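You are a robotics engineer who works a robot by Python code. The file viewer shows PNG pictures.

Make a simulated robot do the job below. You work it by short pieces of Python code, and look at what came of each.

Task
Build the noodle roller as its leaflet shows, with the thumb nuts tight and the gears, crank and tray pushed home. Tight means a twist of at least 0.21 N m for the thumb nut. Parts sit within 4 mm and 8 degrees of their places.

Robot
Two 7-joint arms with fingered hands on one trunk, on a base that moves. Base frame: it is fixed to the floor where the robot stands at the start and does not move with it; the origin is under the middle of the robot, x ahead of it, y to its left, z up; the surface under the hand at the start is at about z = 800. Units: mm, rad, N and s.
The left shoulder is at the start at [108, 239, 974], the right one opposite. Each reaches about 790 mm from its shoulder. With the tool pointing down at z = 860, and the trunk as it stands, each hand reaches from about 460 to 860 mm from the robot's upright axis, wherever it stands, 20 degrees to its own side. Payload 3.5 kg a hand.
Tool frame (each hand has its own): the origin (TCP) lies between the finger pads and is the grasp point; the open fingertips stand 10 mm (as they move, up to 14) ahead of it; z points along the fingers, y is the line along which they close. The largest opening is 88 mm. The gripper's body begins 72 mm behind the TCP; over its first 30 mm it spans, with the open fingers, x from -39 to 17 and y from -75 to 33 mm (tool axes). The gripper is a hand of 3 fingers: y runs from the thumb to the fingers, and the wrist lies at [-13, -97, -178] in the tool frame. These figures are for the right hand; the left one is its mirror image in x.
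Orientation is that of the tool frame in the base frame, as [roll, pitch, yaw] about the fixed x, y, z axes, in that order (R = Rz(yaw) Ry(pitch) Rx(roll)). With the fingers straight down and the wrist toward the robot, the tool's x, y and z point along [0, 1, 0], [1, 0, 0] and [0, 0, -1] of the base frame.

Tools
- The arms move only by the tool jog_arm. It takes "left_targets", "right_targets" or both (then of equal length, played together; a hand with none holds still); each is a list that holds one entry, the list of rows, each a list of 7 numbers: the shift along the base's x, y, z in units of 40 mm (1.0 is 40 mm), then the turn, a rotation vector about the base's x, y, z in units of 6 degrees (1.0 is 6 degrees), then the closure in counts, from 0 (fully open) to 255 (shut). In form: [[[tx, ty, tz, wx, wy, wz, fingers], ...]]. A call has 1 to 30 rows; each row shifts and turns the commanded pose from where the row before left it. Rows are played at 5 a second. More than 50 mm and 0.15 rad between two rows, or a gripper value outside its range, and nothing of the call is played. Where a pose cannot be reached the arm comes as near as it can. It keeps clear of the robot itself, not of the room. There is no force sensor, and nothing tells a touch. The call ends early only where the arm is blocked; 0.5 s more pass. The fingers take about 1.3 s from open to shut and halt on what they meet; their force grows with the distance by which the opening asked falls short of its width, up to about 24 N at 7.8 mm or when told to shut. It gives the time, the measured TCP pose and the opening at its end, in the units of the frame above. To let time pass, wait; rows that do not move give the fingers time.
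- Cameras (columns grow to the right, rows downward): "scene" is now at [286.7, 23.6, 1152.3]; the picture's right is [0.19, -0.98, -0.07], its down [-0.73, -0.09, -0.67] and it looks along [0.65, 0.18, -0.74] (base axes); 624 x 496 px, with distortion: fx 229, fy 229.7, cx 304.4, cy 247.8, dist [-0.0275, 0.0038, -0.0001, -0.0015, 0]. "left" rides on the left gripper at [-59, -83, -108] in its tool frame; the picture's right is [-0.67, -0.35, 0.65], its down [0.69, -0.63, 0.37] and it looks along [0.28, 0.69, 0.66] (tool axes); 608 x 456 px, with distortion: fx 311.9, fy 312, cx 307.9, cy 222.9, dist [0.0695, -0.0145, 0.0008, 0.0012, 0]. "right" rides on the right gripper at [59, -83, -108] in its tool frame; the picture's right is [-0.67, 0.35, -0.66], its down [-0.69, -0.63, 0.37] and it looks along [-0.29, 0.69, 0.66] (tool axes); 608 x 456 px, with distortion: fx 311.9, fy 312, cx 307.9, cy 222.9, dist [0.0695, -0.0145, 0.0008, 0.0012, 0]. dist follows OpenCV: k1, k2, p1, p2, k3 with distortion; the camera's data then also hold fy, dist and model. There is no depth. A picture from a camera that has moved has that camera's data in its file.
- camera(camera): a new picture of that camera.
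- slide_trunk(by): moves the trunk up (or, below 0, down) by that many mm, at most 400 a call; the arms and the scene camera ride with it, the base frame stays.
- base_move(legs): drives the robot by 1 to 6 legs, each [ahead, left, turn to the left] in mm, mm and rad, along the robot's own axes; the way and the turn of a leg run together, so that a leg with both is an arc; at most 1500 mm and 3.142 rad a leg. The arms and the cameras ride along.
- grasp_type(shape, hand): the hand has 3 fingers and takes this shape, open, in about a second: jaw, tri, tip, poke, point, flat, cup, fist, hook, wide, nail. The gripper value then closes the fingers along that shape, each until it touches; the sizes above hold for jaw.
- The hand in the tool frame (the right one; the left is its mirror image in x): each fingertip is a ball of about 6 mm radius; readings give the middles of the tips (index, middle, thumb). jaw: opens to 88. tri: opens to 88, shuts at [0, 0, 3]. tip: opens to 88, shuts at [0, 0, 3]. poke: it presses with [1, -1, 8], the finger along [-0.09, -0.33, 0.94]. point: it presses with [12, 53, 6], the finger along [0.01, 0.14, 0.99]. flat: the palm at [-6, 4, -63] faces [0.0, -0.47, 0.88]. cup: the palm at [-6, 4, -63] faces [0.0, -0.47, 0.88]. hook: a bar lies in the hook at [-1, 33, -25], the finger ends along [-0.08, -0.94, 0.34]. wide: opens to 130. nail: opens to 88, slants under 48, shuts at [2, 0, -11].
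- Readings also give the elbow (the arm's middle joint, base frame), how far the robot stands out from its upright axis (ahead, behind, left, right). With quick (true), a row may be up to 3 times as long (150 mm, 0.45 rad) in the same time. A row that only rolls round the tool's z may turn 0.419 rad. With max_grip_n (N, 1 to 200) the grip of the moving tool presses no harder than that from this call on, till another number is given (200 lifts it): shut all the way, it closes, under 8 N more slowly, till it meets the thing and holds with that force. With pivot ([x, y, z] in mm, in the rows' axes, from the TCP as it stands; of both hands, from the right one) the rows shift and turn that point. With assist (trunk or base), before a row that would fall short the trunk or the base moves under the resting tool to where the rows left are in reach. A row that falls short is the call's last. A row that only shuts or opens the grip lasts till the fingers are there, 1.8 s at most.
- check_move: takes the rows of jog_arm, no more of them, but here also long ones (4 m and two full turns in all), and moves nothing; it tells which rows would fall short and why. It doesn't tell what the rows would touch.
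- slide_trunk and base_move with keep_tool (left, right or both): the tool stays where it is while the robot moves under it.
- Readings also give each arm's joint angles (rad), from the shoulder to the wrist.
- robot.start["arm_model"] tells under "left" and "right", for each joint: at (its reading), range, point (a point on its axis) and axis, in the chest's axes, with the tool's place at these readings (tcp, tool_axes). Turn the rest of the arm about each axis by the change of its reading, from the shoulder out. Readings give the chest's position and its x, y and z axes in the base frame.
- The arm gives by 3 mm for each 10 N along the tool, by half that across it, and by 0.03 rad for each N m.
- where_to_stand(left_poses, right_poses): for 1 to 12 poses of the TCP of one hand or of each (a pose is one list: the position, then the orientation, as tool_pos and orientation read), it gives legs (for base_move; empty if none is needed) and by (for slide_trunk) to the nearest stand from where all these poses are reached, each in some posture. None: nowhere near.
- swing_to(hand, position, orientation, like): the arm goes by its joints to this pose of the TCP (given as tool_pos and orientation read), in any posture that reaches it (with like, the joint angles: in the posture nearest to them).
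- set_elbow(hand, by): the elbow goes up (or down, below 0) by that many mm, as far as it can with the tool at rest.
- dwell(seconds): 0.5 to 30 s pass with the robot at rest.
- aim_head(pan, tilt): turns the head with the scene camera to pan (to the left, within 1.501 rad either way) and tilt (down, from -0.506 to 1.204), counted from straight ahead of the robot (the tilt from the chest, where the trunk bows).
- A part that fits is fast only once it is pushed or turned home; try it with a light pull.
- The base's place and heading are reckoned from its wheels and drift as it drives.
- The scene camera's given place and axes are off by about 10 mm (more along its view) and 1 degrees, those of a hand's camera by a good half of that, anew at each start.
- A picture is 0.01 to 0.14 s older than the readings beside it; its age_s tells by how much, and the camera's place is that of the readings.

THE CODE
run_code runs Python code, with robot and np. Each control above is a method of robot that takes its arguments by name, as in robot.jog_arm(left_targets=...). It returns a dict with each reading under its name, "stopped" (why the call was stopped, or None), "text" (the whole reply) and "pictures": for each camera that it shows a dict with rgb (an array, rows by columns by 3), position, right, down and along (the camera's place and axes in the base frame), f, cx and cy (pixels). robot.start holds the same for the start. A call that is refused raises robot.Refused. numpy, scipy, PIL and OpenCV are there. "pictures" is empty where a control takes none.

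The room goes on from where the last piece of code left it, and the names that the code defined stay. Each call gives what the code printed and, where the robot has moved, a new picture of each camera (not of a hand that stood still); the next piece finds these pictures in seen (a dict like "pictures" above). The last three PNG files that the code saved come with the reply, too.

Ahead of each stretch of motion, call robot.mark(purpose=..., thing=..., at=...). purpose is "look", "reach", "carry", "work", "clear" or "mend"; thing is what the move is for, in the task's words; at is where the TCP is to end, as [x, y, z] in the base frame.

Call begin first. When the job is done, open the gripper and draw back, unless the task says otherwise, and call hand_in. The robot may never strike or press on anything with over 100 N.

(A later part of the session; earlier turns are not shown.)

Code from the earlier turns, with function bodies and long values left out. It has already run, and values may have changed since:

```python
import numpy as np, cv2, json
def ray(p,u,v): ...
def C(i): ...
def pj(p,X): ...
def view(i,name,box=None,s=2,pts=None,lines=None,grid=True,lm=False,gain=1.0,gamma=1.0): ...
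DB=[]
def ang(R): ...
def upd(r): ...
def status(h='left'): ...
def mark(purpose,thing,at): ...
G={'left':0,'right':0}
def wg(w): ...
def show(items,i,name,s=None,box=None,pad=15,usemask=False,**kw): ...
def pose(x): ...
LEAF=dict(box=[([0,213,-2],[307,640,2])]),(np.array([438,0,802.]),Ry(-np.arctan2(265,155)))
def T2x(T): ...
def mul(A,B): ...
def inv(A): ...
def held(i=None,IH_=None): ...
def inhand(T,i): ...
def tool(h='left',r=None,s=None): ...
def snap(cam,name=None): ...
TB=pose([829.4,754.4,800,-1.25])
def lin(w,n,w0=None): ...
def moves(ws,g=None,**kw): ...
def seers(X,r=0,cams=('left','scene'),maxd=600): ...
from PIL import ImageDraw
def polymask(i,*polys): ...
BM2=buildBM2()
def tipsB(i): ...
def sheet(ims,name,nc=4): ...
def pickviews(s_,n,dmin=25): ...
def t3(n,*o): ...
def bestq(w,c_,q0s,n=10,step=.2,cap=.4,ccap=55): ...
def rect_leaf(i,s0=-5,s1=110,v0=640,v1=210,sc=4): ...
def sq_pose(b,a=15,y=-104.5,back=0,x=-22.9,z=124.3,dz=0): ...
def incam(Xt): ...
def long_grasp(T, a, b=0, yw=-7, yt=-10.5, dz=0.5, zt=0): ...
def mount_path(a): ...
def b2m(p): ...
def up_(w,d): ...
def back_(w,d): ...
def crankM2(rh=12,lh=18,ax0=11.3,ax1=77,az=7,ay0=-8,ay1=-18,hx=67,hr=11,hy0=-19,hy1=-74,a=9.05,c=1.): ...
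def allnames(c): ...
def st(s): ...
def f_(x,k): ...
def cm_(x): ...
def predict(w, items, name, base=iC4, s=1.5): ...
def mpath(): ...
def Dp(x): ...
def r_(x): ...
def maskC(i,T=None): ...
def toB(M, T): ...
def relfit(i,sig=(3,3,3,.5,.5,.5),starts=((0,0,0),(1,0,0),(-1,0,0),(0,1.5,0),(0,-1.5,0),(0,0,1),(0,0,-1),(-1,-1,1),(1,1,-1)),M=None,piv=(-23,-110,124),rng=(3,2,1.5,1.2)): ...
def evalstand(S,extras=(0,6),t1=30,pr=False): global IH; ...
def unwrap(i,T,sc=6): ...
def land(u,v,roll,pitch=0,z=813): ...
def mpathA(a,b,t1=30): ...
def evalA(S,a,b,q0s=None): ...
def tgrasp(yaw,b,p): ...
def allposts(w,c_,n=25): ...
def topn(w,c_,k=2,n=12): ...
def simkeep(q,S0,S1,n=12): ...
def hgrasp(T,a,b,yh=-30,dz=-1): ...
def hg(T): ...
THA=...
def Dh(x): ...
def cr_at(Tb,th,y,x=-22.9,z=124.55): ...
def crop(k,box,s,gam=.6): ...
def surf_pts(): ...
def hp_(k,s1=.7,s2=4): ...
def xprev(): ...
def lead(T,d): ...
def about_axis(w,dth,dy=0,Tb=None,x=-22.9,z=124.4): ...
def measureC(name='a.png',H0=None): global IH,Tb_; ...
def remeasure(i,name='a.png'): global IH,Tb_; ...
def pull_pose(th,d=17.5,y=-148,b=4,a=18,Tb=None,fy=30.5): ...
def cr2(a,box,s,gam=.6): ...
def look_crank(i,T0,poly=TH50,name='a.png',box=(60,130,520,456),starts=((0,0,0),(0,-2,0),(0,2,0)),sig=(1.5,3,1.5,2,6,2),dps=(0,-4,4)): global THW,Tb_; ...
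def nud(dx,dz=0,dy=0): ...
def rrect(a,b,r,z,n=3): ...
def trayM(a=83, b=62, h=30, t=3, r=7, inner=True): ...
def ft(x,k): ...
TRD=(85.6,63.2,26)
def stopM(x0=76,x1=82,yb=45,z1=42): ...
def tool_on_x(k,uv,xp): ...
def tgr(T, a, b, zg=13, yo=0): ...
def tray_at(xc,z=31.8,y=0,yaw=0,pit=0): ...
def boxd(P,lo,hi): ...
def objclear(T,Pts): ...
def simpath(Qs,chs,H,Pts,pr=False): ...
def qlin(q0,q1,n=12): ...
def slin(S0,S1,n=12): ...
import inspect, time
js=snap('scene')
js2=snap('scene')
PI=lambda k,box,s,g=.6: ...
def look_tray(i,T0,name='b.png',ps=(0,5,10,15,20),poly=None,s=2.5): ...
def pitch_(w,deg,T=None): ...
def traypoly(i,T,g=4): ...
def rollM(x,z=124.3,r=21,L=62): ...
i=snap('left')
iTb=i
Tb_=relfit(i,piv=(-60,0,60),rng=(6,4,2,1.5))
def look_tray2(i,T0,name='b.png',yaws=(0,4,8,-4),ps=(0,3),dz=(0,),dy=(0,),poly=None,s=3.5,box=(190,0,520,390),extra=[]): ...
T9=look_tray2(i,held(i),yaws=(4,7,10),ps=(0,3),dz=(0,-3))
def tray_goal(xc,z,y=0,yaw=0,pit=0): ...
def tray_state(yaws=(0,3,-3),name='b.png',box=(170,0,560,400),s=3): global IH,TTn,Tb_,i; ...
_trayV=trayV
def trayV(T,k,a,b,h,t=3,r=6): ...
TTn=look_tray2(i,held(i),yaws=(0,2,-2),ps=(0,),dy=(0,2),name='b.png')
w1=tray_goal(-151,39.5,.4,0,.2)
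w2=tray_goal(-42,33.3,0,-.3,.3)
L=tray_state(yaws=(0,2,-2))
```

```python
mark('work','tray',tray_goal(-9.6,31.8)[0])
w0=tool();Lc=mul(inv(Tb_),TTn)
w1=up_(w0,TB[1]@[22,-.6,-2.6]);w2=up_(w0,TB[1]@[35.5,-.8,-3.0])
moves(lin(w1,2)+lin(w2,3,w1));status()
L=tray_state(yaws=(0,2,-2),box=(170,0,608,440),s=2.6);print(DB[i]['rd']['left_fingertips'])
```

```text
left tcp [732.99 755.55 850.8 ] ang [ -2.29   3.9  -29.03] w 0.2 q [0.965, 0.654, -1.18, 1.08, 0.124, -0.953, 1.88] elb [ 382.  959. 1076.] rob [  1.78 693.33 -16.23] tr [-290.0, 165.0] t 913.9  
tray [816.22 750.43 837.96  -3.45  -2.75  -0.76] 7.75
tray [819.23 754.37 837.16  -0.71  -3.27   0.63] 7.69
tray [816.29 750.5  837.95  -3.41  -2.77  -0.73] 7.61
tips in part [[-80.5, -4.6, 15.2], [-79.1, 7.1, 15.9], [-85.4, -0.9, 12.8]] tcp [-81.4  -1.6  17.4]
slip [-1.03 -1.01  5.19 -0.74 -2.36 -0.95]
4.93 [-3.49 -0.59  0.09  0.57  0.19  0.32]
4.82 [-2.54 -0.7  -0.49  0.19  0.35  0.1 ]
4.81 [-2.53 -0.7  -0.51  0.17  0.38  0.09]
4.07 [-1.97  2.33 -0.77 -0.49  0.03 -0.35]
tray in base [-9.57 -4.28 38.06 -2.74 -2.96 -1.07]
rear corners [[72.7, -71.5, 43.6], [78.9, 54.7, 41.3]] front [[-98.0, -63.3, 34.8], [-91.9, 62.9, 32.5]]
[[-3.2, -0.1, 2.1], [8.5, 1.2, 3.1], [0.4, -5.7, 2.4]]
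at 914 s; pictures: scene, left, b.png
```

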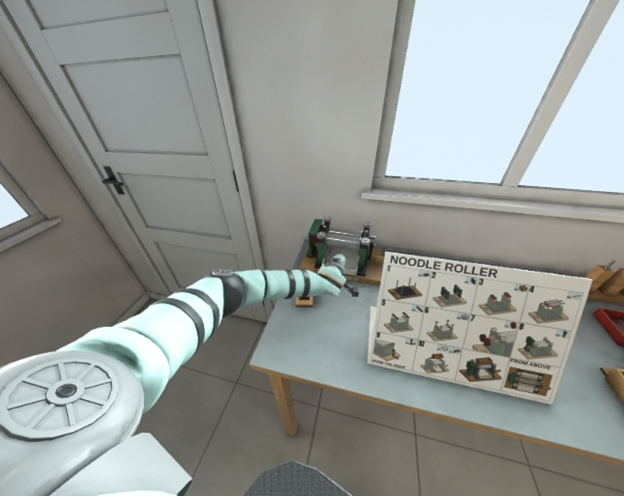

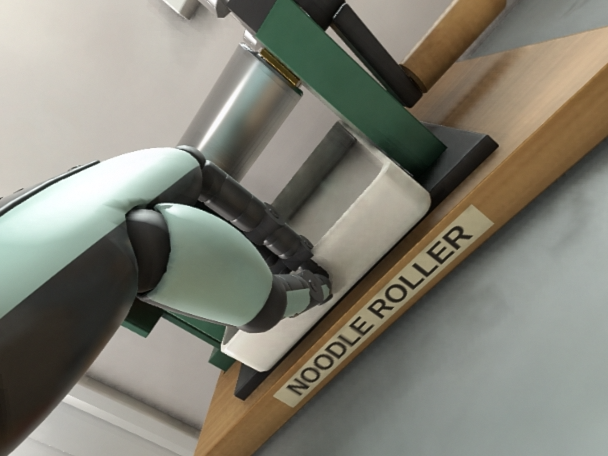

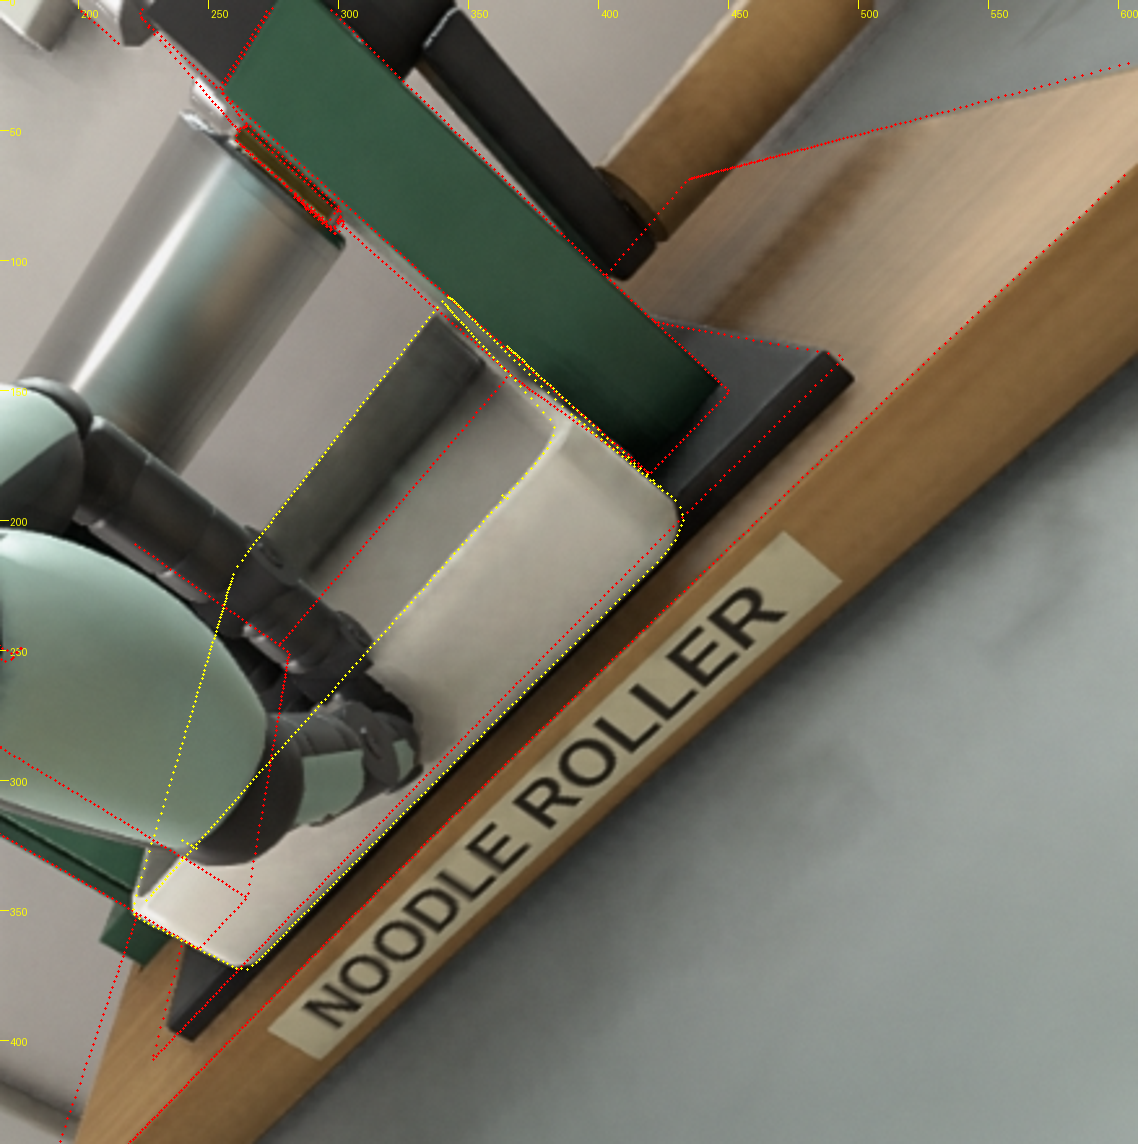

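```python
mark('clear','tray',tool()[0]+[-25,0,50])
r=upd(robot.jog_arm(left_targets=[[[0,0,0,0,0,0,wg(18)]]*2]));G['left']=wg(18);status()
i=snap('left');iTr=i
T0=mul(TB,pose([-11,0,32.5,0,0,0]))
polymask(i,THA,traypoly(i,T0,7));Tb_=relfit(i,piv=(-60,0,60),rng=(6,4,2,1.5),starts=((0,0,0),(2,0,0),(-2,0,0),(0,2,0),(0,-2,0),(-4,0,0)))
TTn=look_tray2(i,mul(Tb_,pose([-10,0,32,0,0,0])),yaws=(0,1.5,-1.5),ps=(0,),dz=(0,1.5),poly=THA,name=None)
print('tray in base',T2x(mul(inv(Tb_),TTn)).round(2))
show([(BM2,Tb_),(trayV(TTn,i,*TRD,2.6,8),TTn)],i,'b.png',s=2.6,box=(170,0,608,440))
```

```text
left tcp [733.65 754.8  849.1 ] ang [ -2.29   3.84 -29.08] w 19.0 q [0.963, 0.653, -1.18, 1.077, 0.113, -0.951, 1.888] elb [ 379.  957. 1074.] rob [  1.88 693.31 -16.23] tr [-290.0, 165.0] t 915.2  
4.71 [-3.41  0.75 -0.76  0.18  0.52  0.1 ]
4.71 [-3.4   0.75 -0.77  0.17  0.52  0.1 ]
4.71 [-3.39  0.75 -0.77  0.19  0.49  0.11]
4.71 [-3.4   0.75 -0.76  0.2   0.48  0.11]
tray [813.46 754.08 835.19  -2.23   0.33  -0.05] 7.26
tray [813.48 754.1  835.18  -2.22   0.32  -0.05] 7.26
tray [812.67 756.31 835.49  -0.68   0.33   0.51] 7.17
tips in part [[-65.0, -6.4, 17.1], [-64.5, 8.0, 19.3], [-90.8, -1.3, 3.6]] tcp [-78.7  -1.1  13.1]
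tray in base [-12.31  -1.61  36.38  -1.16  -0.19  -0.14]
at 915 s; pictures: scene, left, b.png
```

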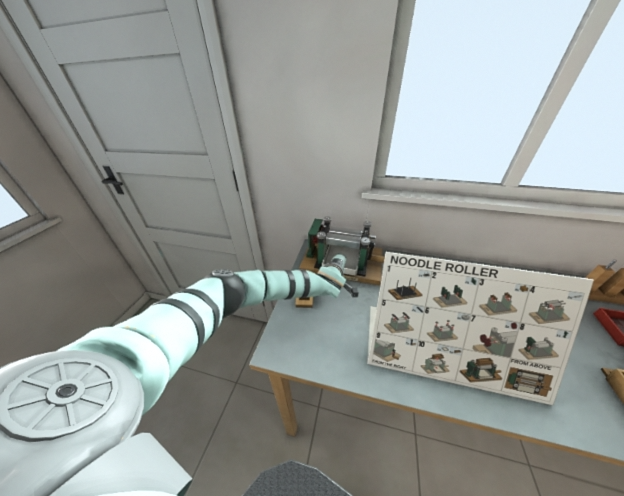

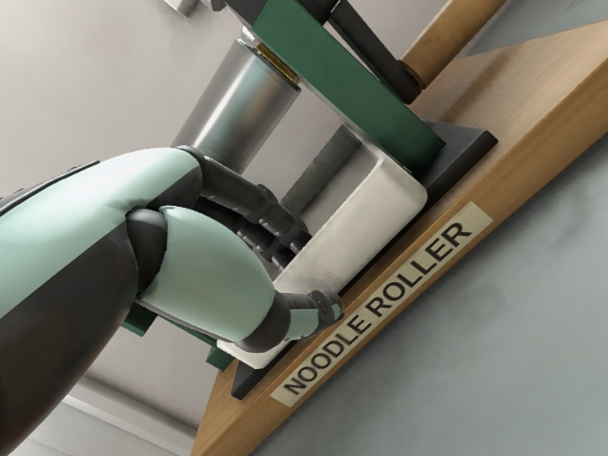

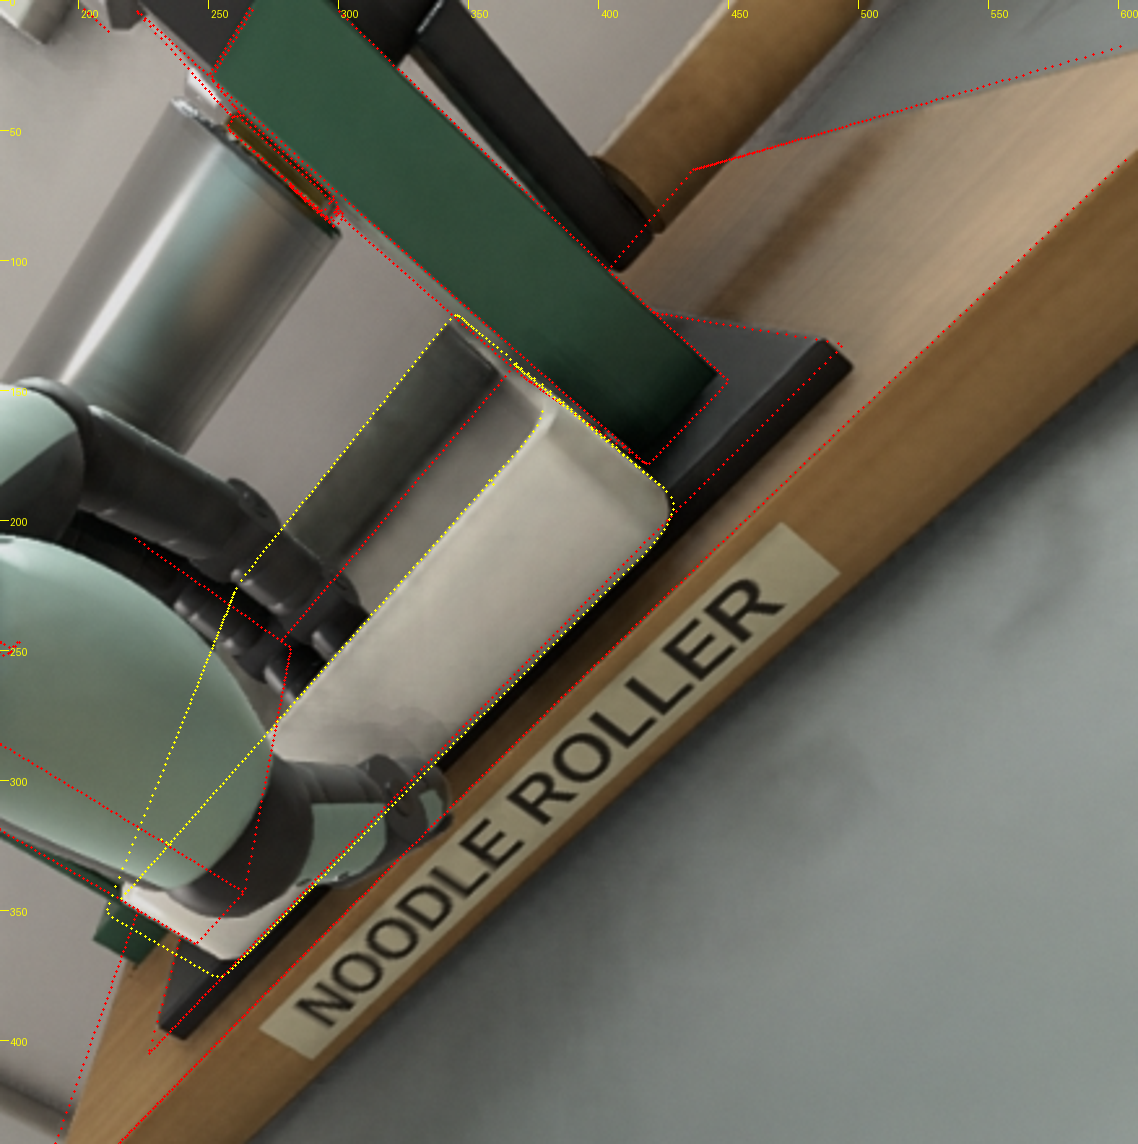

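```python
view(i,'a.png',box=(380,100,520,230),s=9,gamma=.6)
view(i,'b.png',box=(195,310,310,425),s=9,gamma=.6)
tipsB(i)
```

```text
[[-80.9, -5.9, 852.7], [-80.2, 8.5, 854.8], [-106.7, -0.4, 839.3]] 19.0
at 915 s; pictures: a.png, b.png
```

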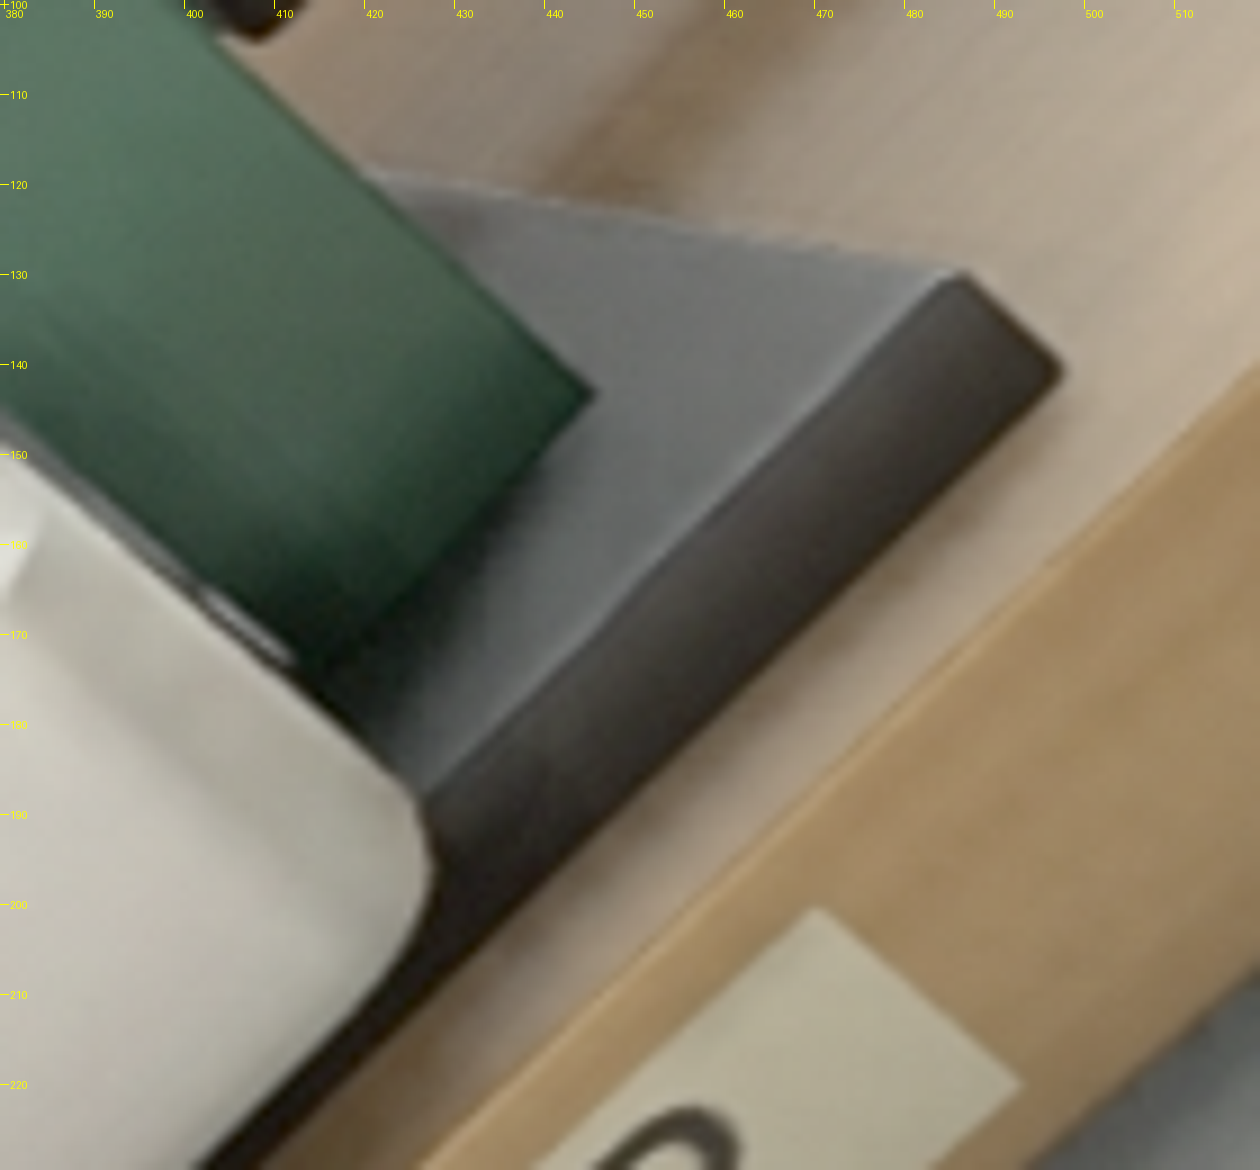

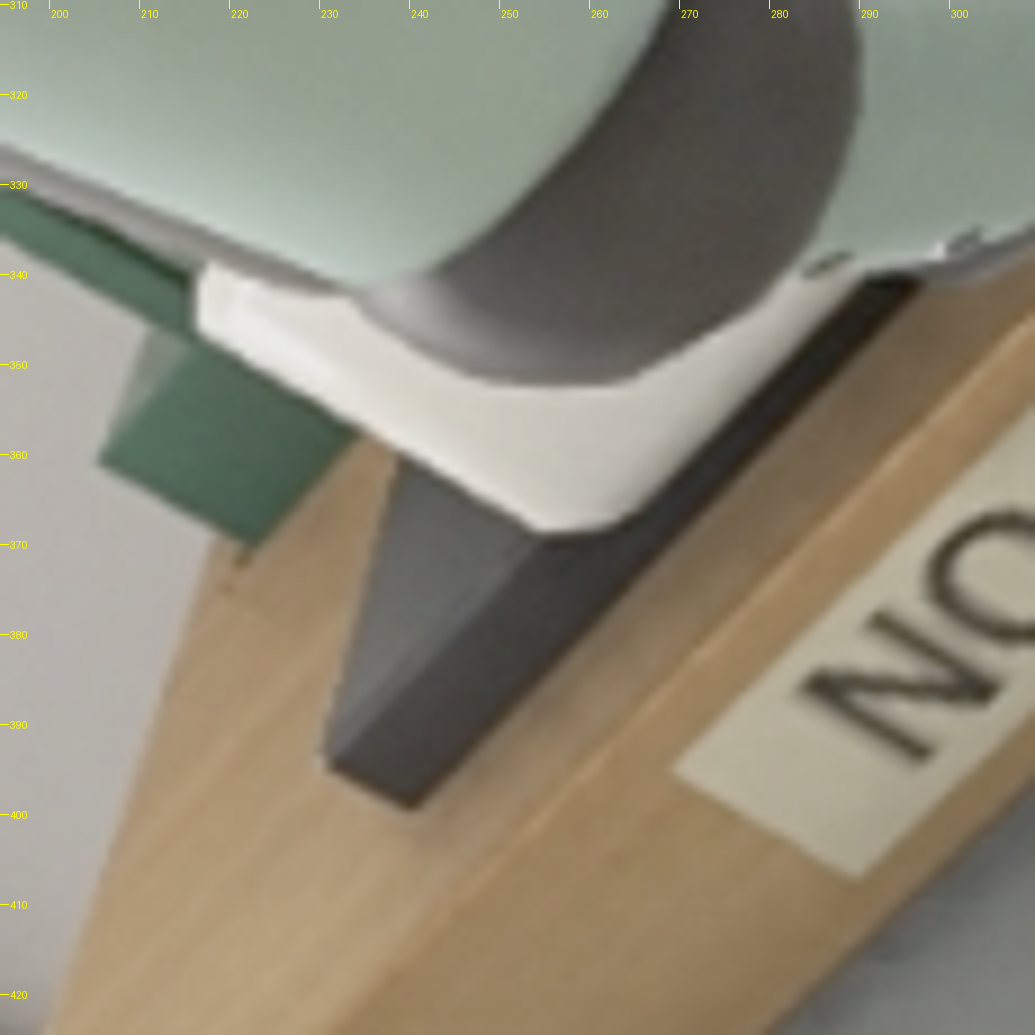

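```python
def onB(i,Tb,u,v,z):
    p=C(i);o=Tb[1].T@(np.array(p['position'])-Tb[0]);d=Tb[1].T@ray(p,u,v);return o+d*(z-o[2])/d[2]
print('cam',(Tb_[1].T@(np.array(C(i)['position'])-Tb_[0])).round(1))
for zt in (31.8,32.6,33.4):
    print('z',zt)
    for n,(u,v) in dict(FR=(485.5,129.3),FL=(230.2,393.8),fr=(445.5,142.8),t1=(400.8,229),t2=(417,213.2),t3=(265,365.3),t4=(290,339.6)).items(): print('  ',n,onB(i,Tb_,u,v,zt).round(1),end='')
    print()
for n,(u,v) in dict(FRb=(497.4,140.2),FLb=(239.5,399)).items(): print(n,onB(i,Tb_,u,v,26.6).round(1))
```

```text
cam [-216.9  -59.8   96.1]
z 31.8
   FR [-79.  -95.9  31.8]   FL [-79.5  94.8  31.8]   fr [-57.6 -85.8  31.8]   t1 [-88.8 -43.7  31.8]   t2 [-89.1 -53.3  31.8]   t3 [-86.6  58.7  31.8]   t4 [-86.9  36.7  31.8]
z 32.6
   FR [-80.7 -95.4  32.6]   FL [-81.2  92.9  32.6]   fr [-59.6 -85.5  32.6]   t1 [-90.4 -43.9  32.6]   t2 [-90.7 -53.4  32.6]   t3 [-88.2  57.2  32.6]   t4 [-88.5  35.5  32.6]
z 33.4
   FR [-82.4 -95.   33.4]   FL [-82.9  90.9  33.4]   fr [-61.5 -85.1  33.4]   t1 [-92.  -44.1  33.4]   t2 [-92.3 -53.5  33.4]   t3 [-89.8  55.7  33.4]   t4 [-90.1  34.3  33.4]
FRb [-82.9 -94.9  26.6]
FLb [-82.1  91.8  26.6]
at 915 s; pictures: none, as the robot has not moved
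```

```python
w0=tool();mark('work','tray',w0[0]+TB[1]@[8,0,2])
w1=up_(w0,TB[1]@[4,-1,2.5]);w2=up_(w0,TB[1]@[8.5,-1,2.5])
moves([w1]+lin(w2,2,w1));status()
i=snap('left');tipsB(i);print(DB[i]['rd']['left_fingertips'],DB[iTr]['rd']['left_fingertips'])
view(i,'a.png',box=(380,100,520,240),s=8,gamma=.6)
view(i,'b.png',box=(185,315,300,430),s=9,gamma=.6)
```

```text
left tcp [742.63 753.76 851.5 ] ang [ -2.29   3.84 -29.08] w 18.4 q [0.981, 0.637, -1.182, 1.028, 0.115, -0.916, 1.871] elb [ 381.  949. 1075.] rob [  1.78 693.33 -16.23] tr [-290.0, 165.0] t 917.0  
[[-70.4, -7.5, 856.3], [-70.6, 6.6, 857.4], [-97.8, -1.0, 841.0]] 18.4
[[-4.7, 15.5, 2.6], [9.5, 15.1, 2.2], [0.2, -16.2, 2.9]] [[-5.0, 14.1, 3.0], [9.5, 15.1, 2.2], [-0.9, -15.2, 2.4]]
at 917 s; pictures: scene, left, a.png, b.png
```

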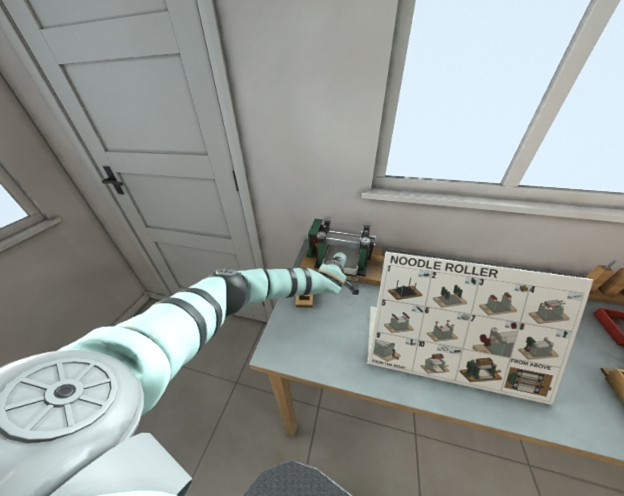

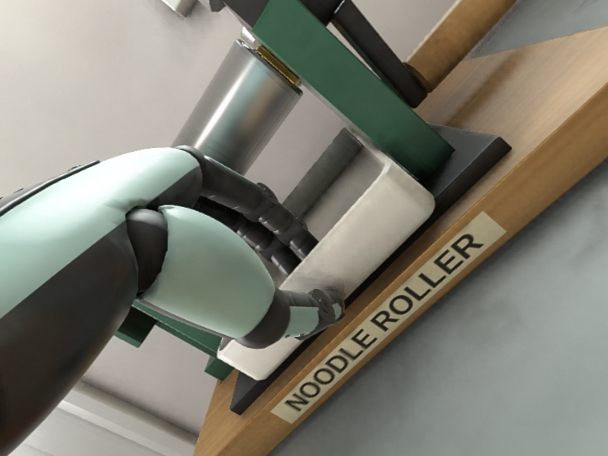

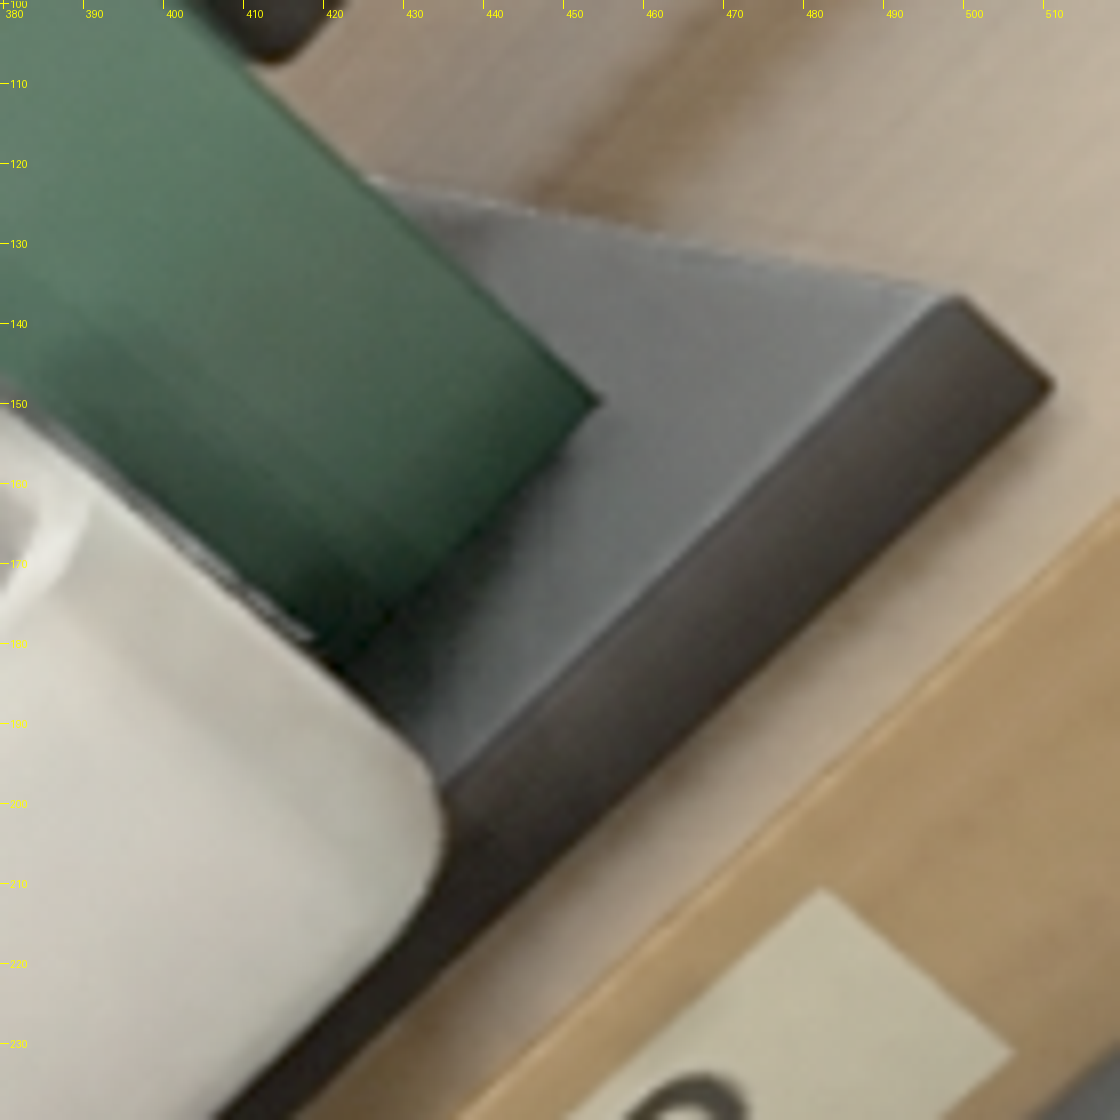

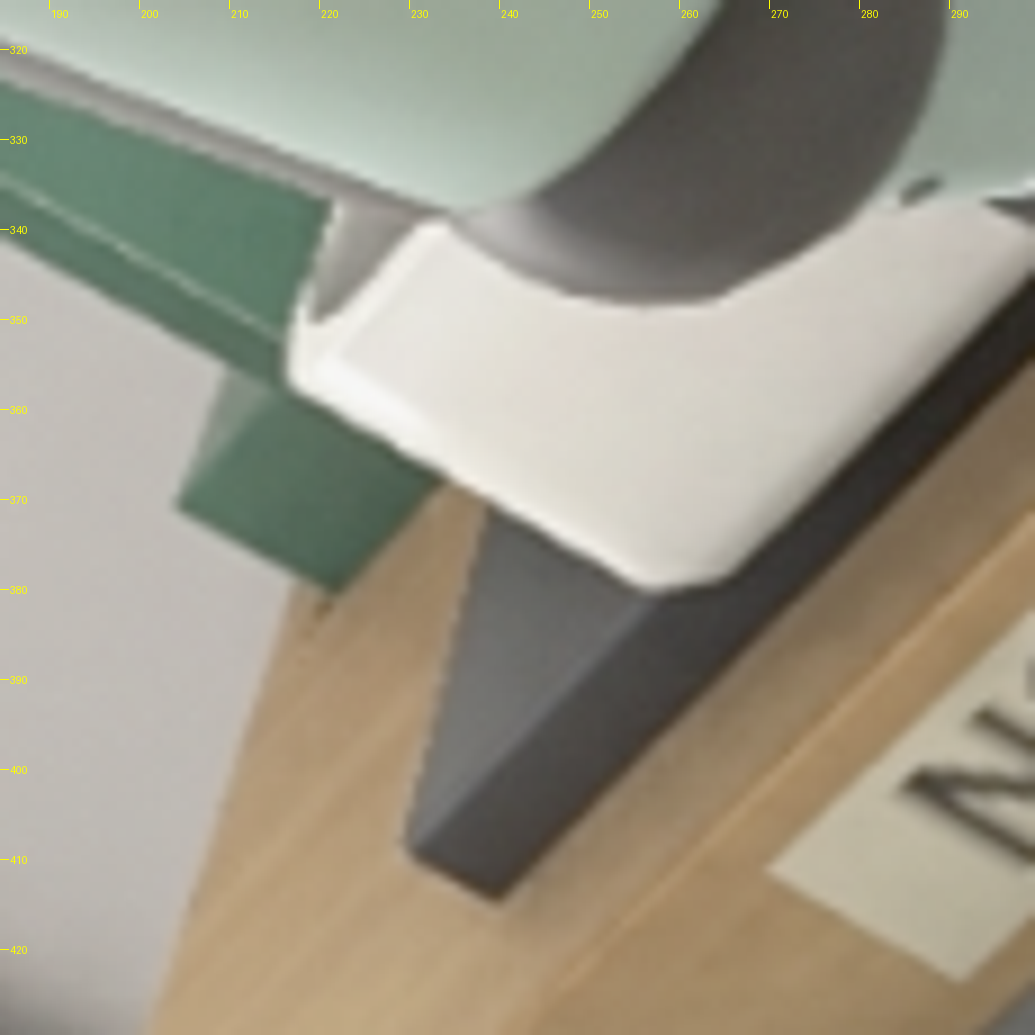

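```python
def overhang(i,FR,FL,pts,Tb=None):
    Tb=Tb or TB
    # choose the plane height that gives the plate its true width
    from scipy.optimize import brentq
    z=brentq(lambda z:np.linalg.norm(onB(i,Tb,*FR,z)-onB(i,Tb,*FL,z))-190.6,20,45)
    a,b=onB(i,Tb,*FR,z),onB(i,Tb,*FL,z);ey_=(b-a)/np.linalg.norm(b-a);ex_=np.array([ey_[1],-ey_[0],0]);c=(a+b)/2
    print('z',round(z,1),'centre',c.round(1),'ex',ex_.round(3),[(round(float((onB(i,Tb,*p,z)-c)@ex_),1),round(float((onB(i,Tb,*p,z)-c)@ey_))) for p in pts])
overhang(iTr,(485.5,129.3),(230.2,393.8),[(400.8,229),(417,213.2),(265,365.3),(290,339.6)])
overhang(i,(498.5,135.8),(229.3,408.5),[(406,239),(425,220.5),(266,376.3),(298,344.3)])
```

```text
z 31.3 centre [-83.1   0.3  31.3] ex [1. 0. 0.] [(-9.5, -43), (-9.8, -53), (-7.1, 59), (-7.4, 37)]
z 31.9 centre [-81.5  -0.8  31.9] ex [ 1. -0.  0.] [(-7.3, -43), (-7.4, -54), (-4.6, 59), (-5.3, 32)]
at 917 s; pictures: none, as the robot has not moved
```

```python
iTp1=i;w0=tool()
moves(lin(up_(w0,TB[1]@[4.5,0,0]),2));status()
i=snap('left');tipsB(i);print(DB[i]['rd']['left_fingertips'])
view(i,'a.png',box=(390,110,530,250),s=8,gamma=.6)
view(i,'b.png',box=(185,320,300,435),s=9,gamma=.6)
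```

```text
left tcp [745.84 753.5  852.7 ] ang [ -2.35   3.78 -28.85] w 20.8 q [0.99, 0.625, -1.183, 0.998, 0.117, -0.897, 1.861] elb [ 383.  945. 1080.] rob [  1.78 693.33 -16.23] tr [-290.0, 165.0] t 917.9  
[[-68.4, -7.8, 857.1], [-68.7, 6.4, 858.2], [-97.5, -1.3, 840.6]] 20.8
[[-4.7, 15.5, 2.6], [9.5, 15.1, 2.2], [0.1, -18.2, 3.2]]
at 918 s; pictures: scene, left, a.png, b.png
```

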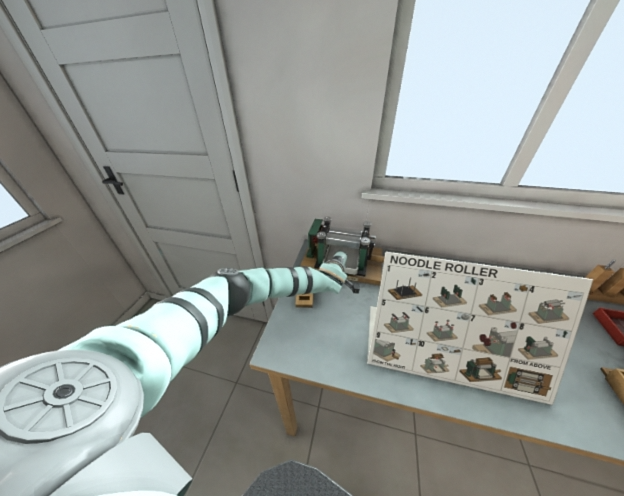

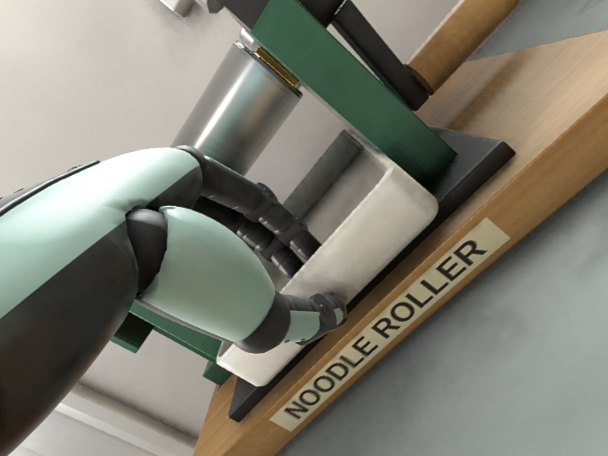

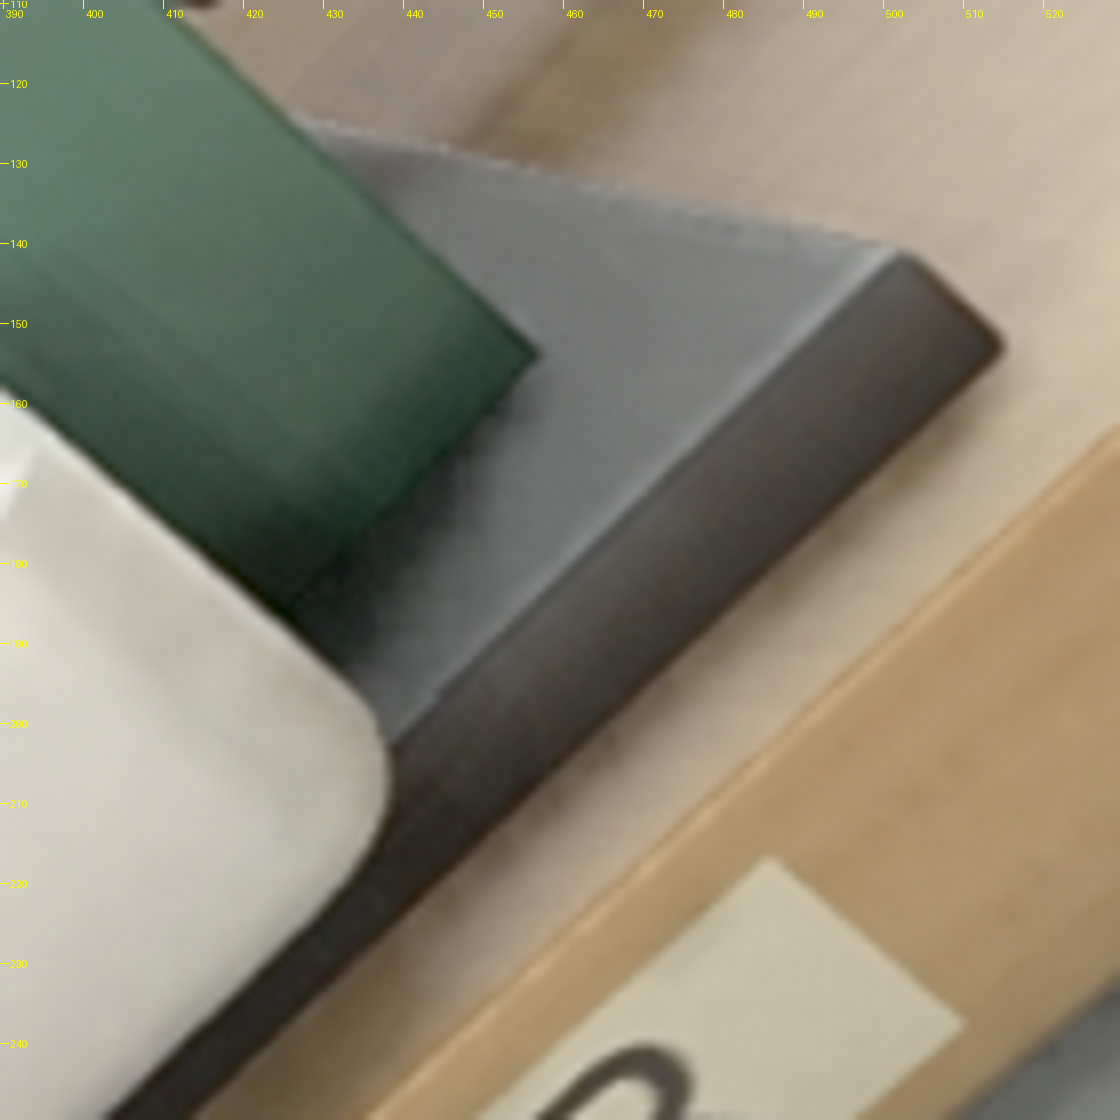

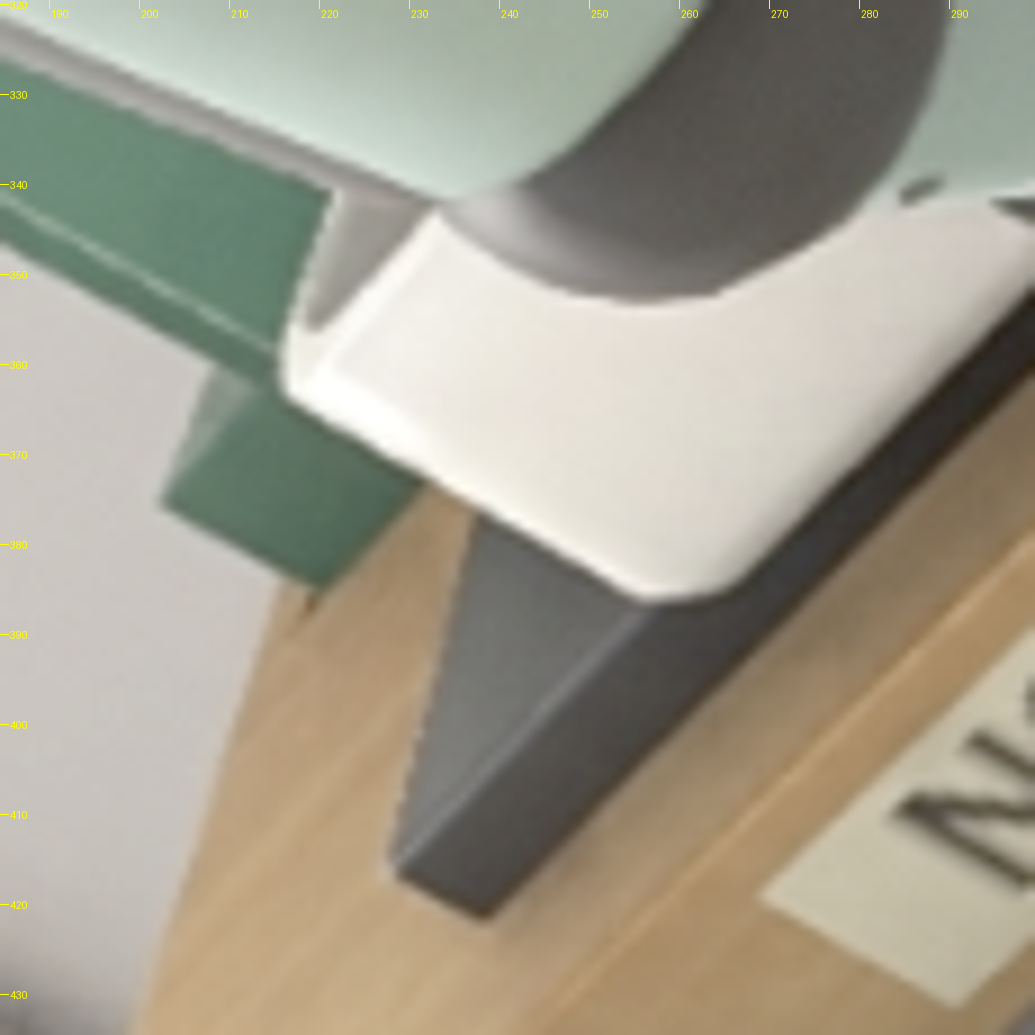

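```python
iTp2=i
overhang(i,(502.2,140.2),(227.5,415.8),[(402.3,249),(428,224),(266,383.2),(298,351.3)])
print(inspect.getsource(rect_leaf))
print(LEAF)
print(stopM)
```

```text
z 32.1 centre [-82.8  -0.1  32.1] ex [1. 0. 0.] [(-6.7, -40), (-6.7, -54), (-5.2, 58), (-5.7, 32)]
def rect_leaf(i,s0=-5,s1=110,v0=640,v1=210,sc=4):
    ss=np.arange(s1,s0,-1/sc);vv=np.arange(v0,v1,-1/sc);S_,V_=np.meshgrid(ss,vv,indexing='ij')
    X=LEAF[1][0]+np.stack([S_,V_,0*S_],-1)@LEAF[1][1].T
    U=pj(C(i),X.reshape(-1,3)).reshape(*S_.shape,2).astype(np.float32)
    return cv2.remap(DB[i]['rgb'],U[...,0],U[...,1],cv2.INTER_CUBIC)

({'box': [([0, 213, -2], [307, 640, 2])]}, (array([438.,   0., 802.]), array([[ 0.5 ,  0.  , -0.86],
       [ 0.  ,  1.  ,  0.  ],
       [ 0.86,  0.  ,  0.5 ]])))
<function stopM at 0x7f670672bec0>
at 918 s; pictures: none, as the robot has not moved
```

```python
def around(k,X,hw,s=None,g=.7):
    u=pj(C(k),np.array([X],float))[0];d=np.linalg.norm(np.array(C(k)['position'])-X);f=229 if DB[k]['rgb'].shape[1]==624 else 312;r=int(hw*f/d)
    H,W=DB[k]['rgb'].shape[:2];b=(max(0,int(u[0]-r)),max(0,int(u[1]-r)),min(W,int(u[0]+r)),min(H,int(u[1]+r)))
    if b[2]-b[0]<10 or b[3]-b[1]<10: return None
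    im=PI(k,b,s or 600/(2*r),g);ImageDraw.Draw(im).text((5,5),str(k)+' '+str(b),fill=(255,255,0));return im
ims=[around(k,[474.5,34,825],110) for k in (44,45,0,105,48,377,js,js2)]
sheet([a for a in ims if a],'a.png',3)
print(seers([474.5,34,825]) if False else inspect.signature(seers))
```

```text
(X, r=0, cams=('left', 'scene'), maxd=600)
at 918 s; pictures: a.png
```

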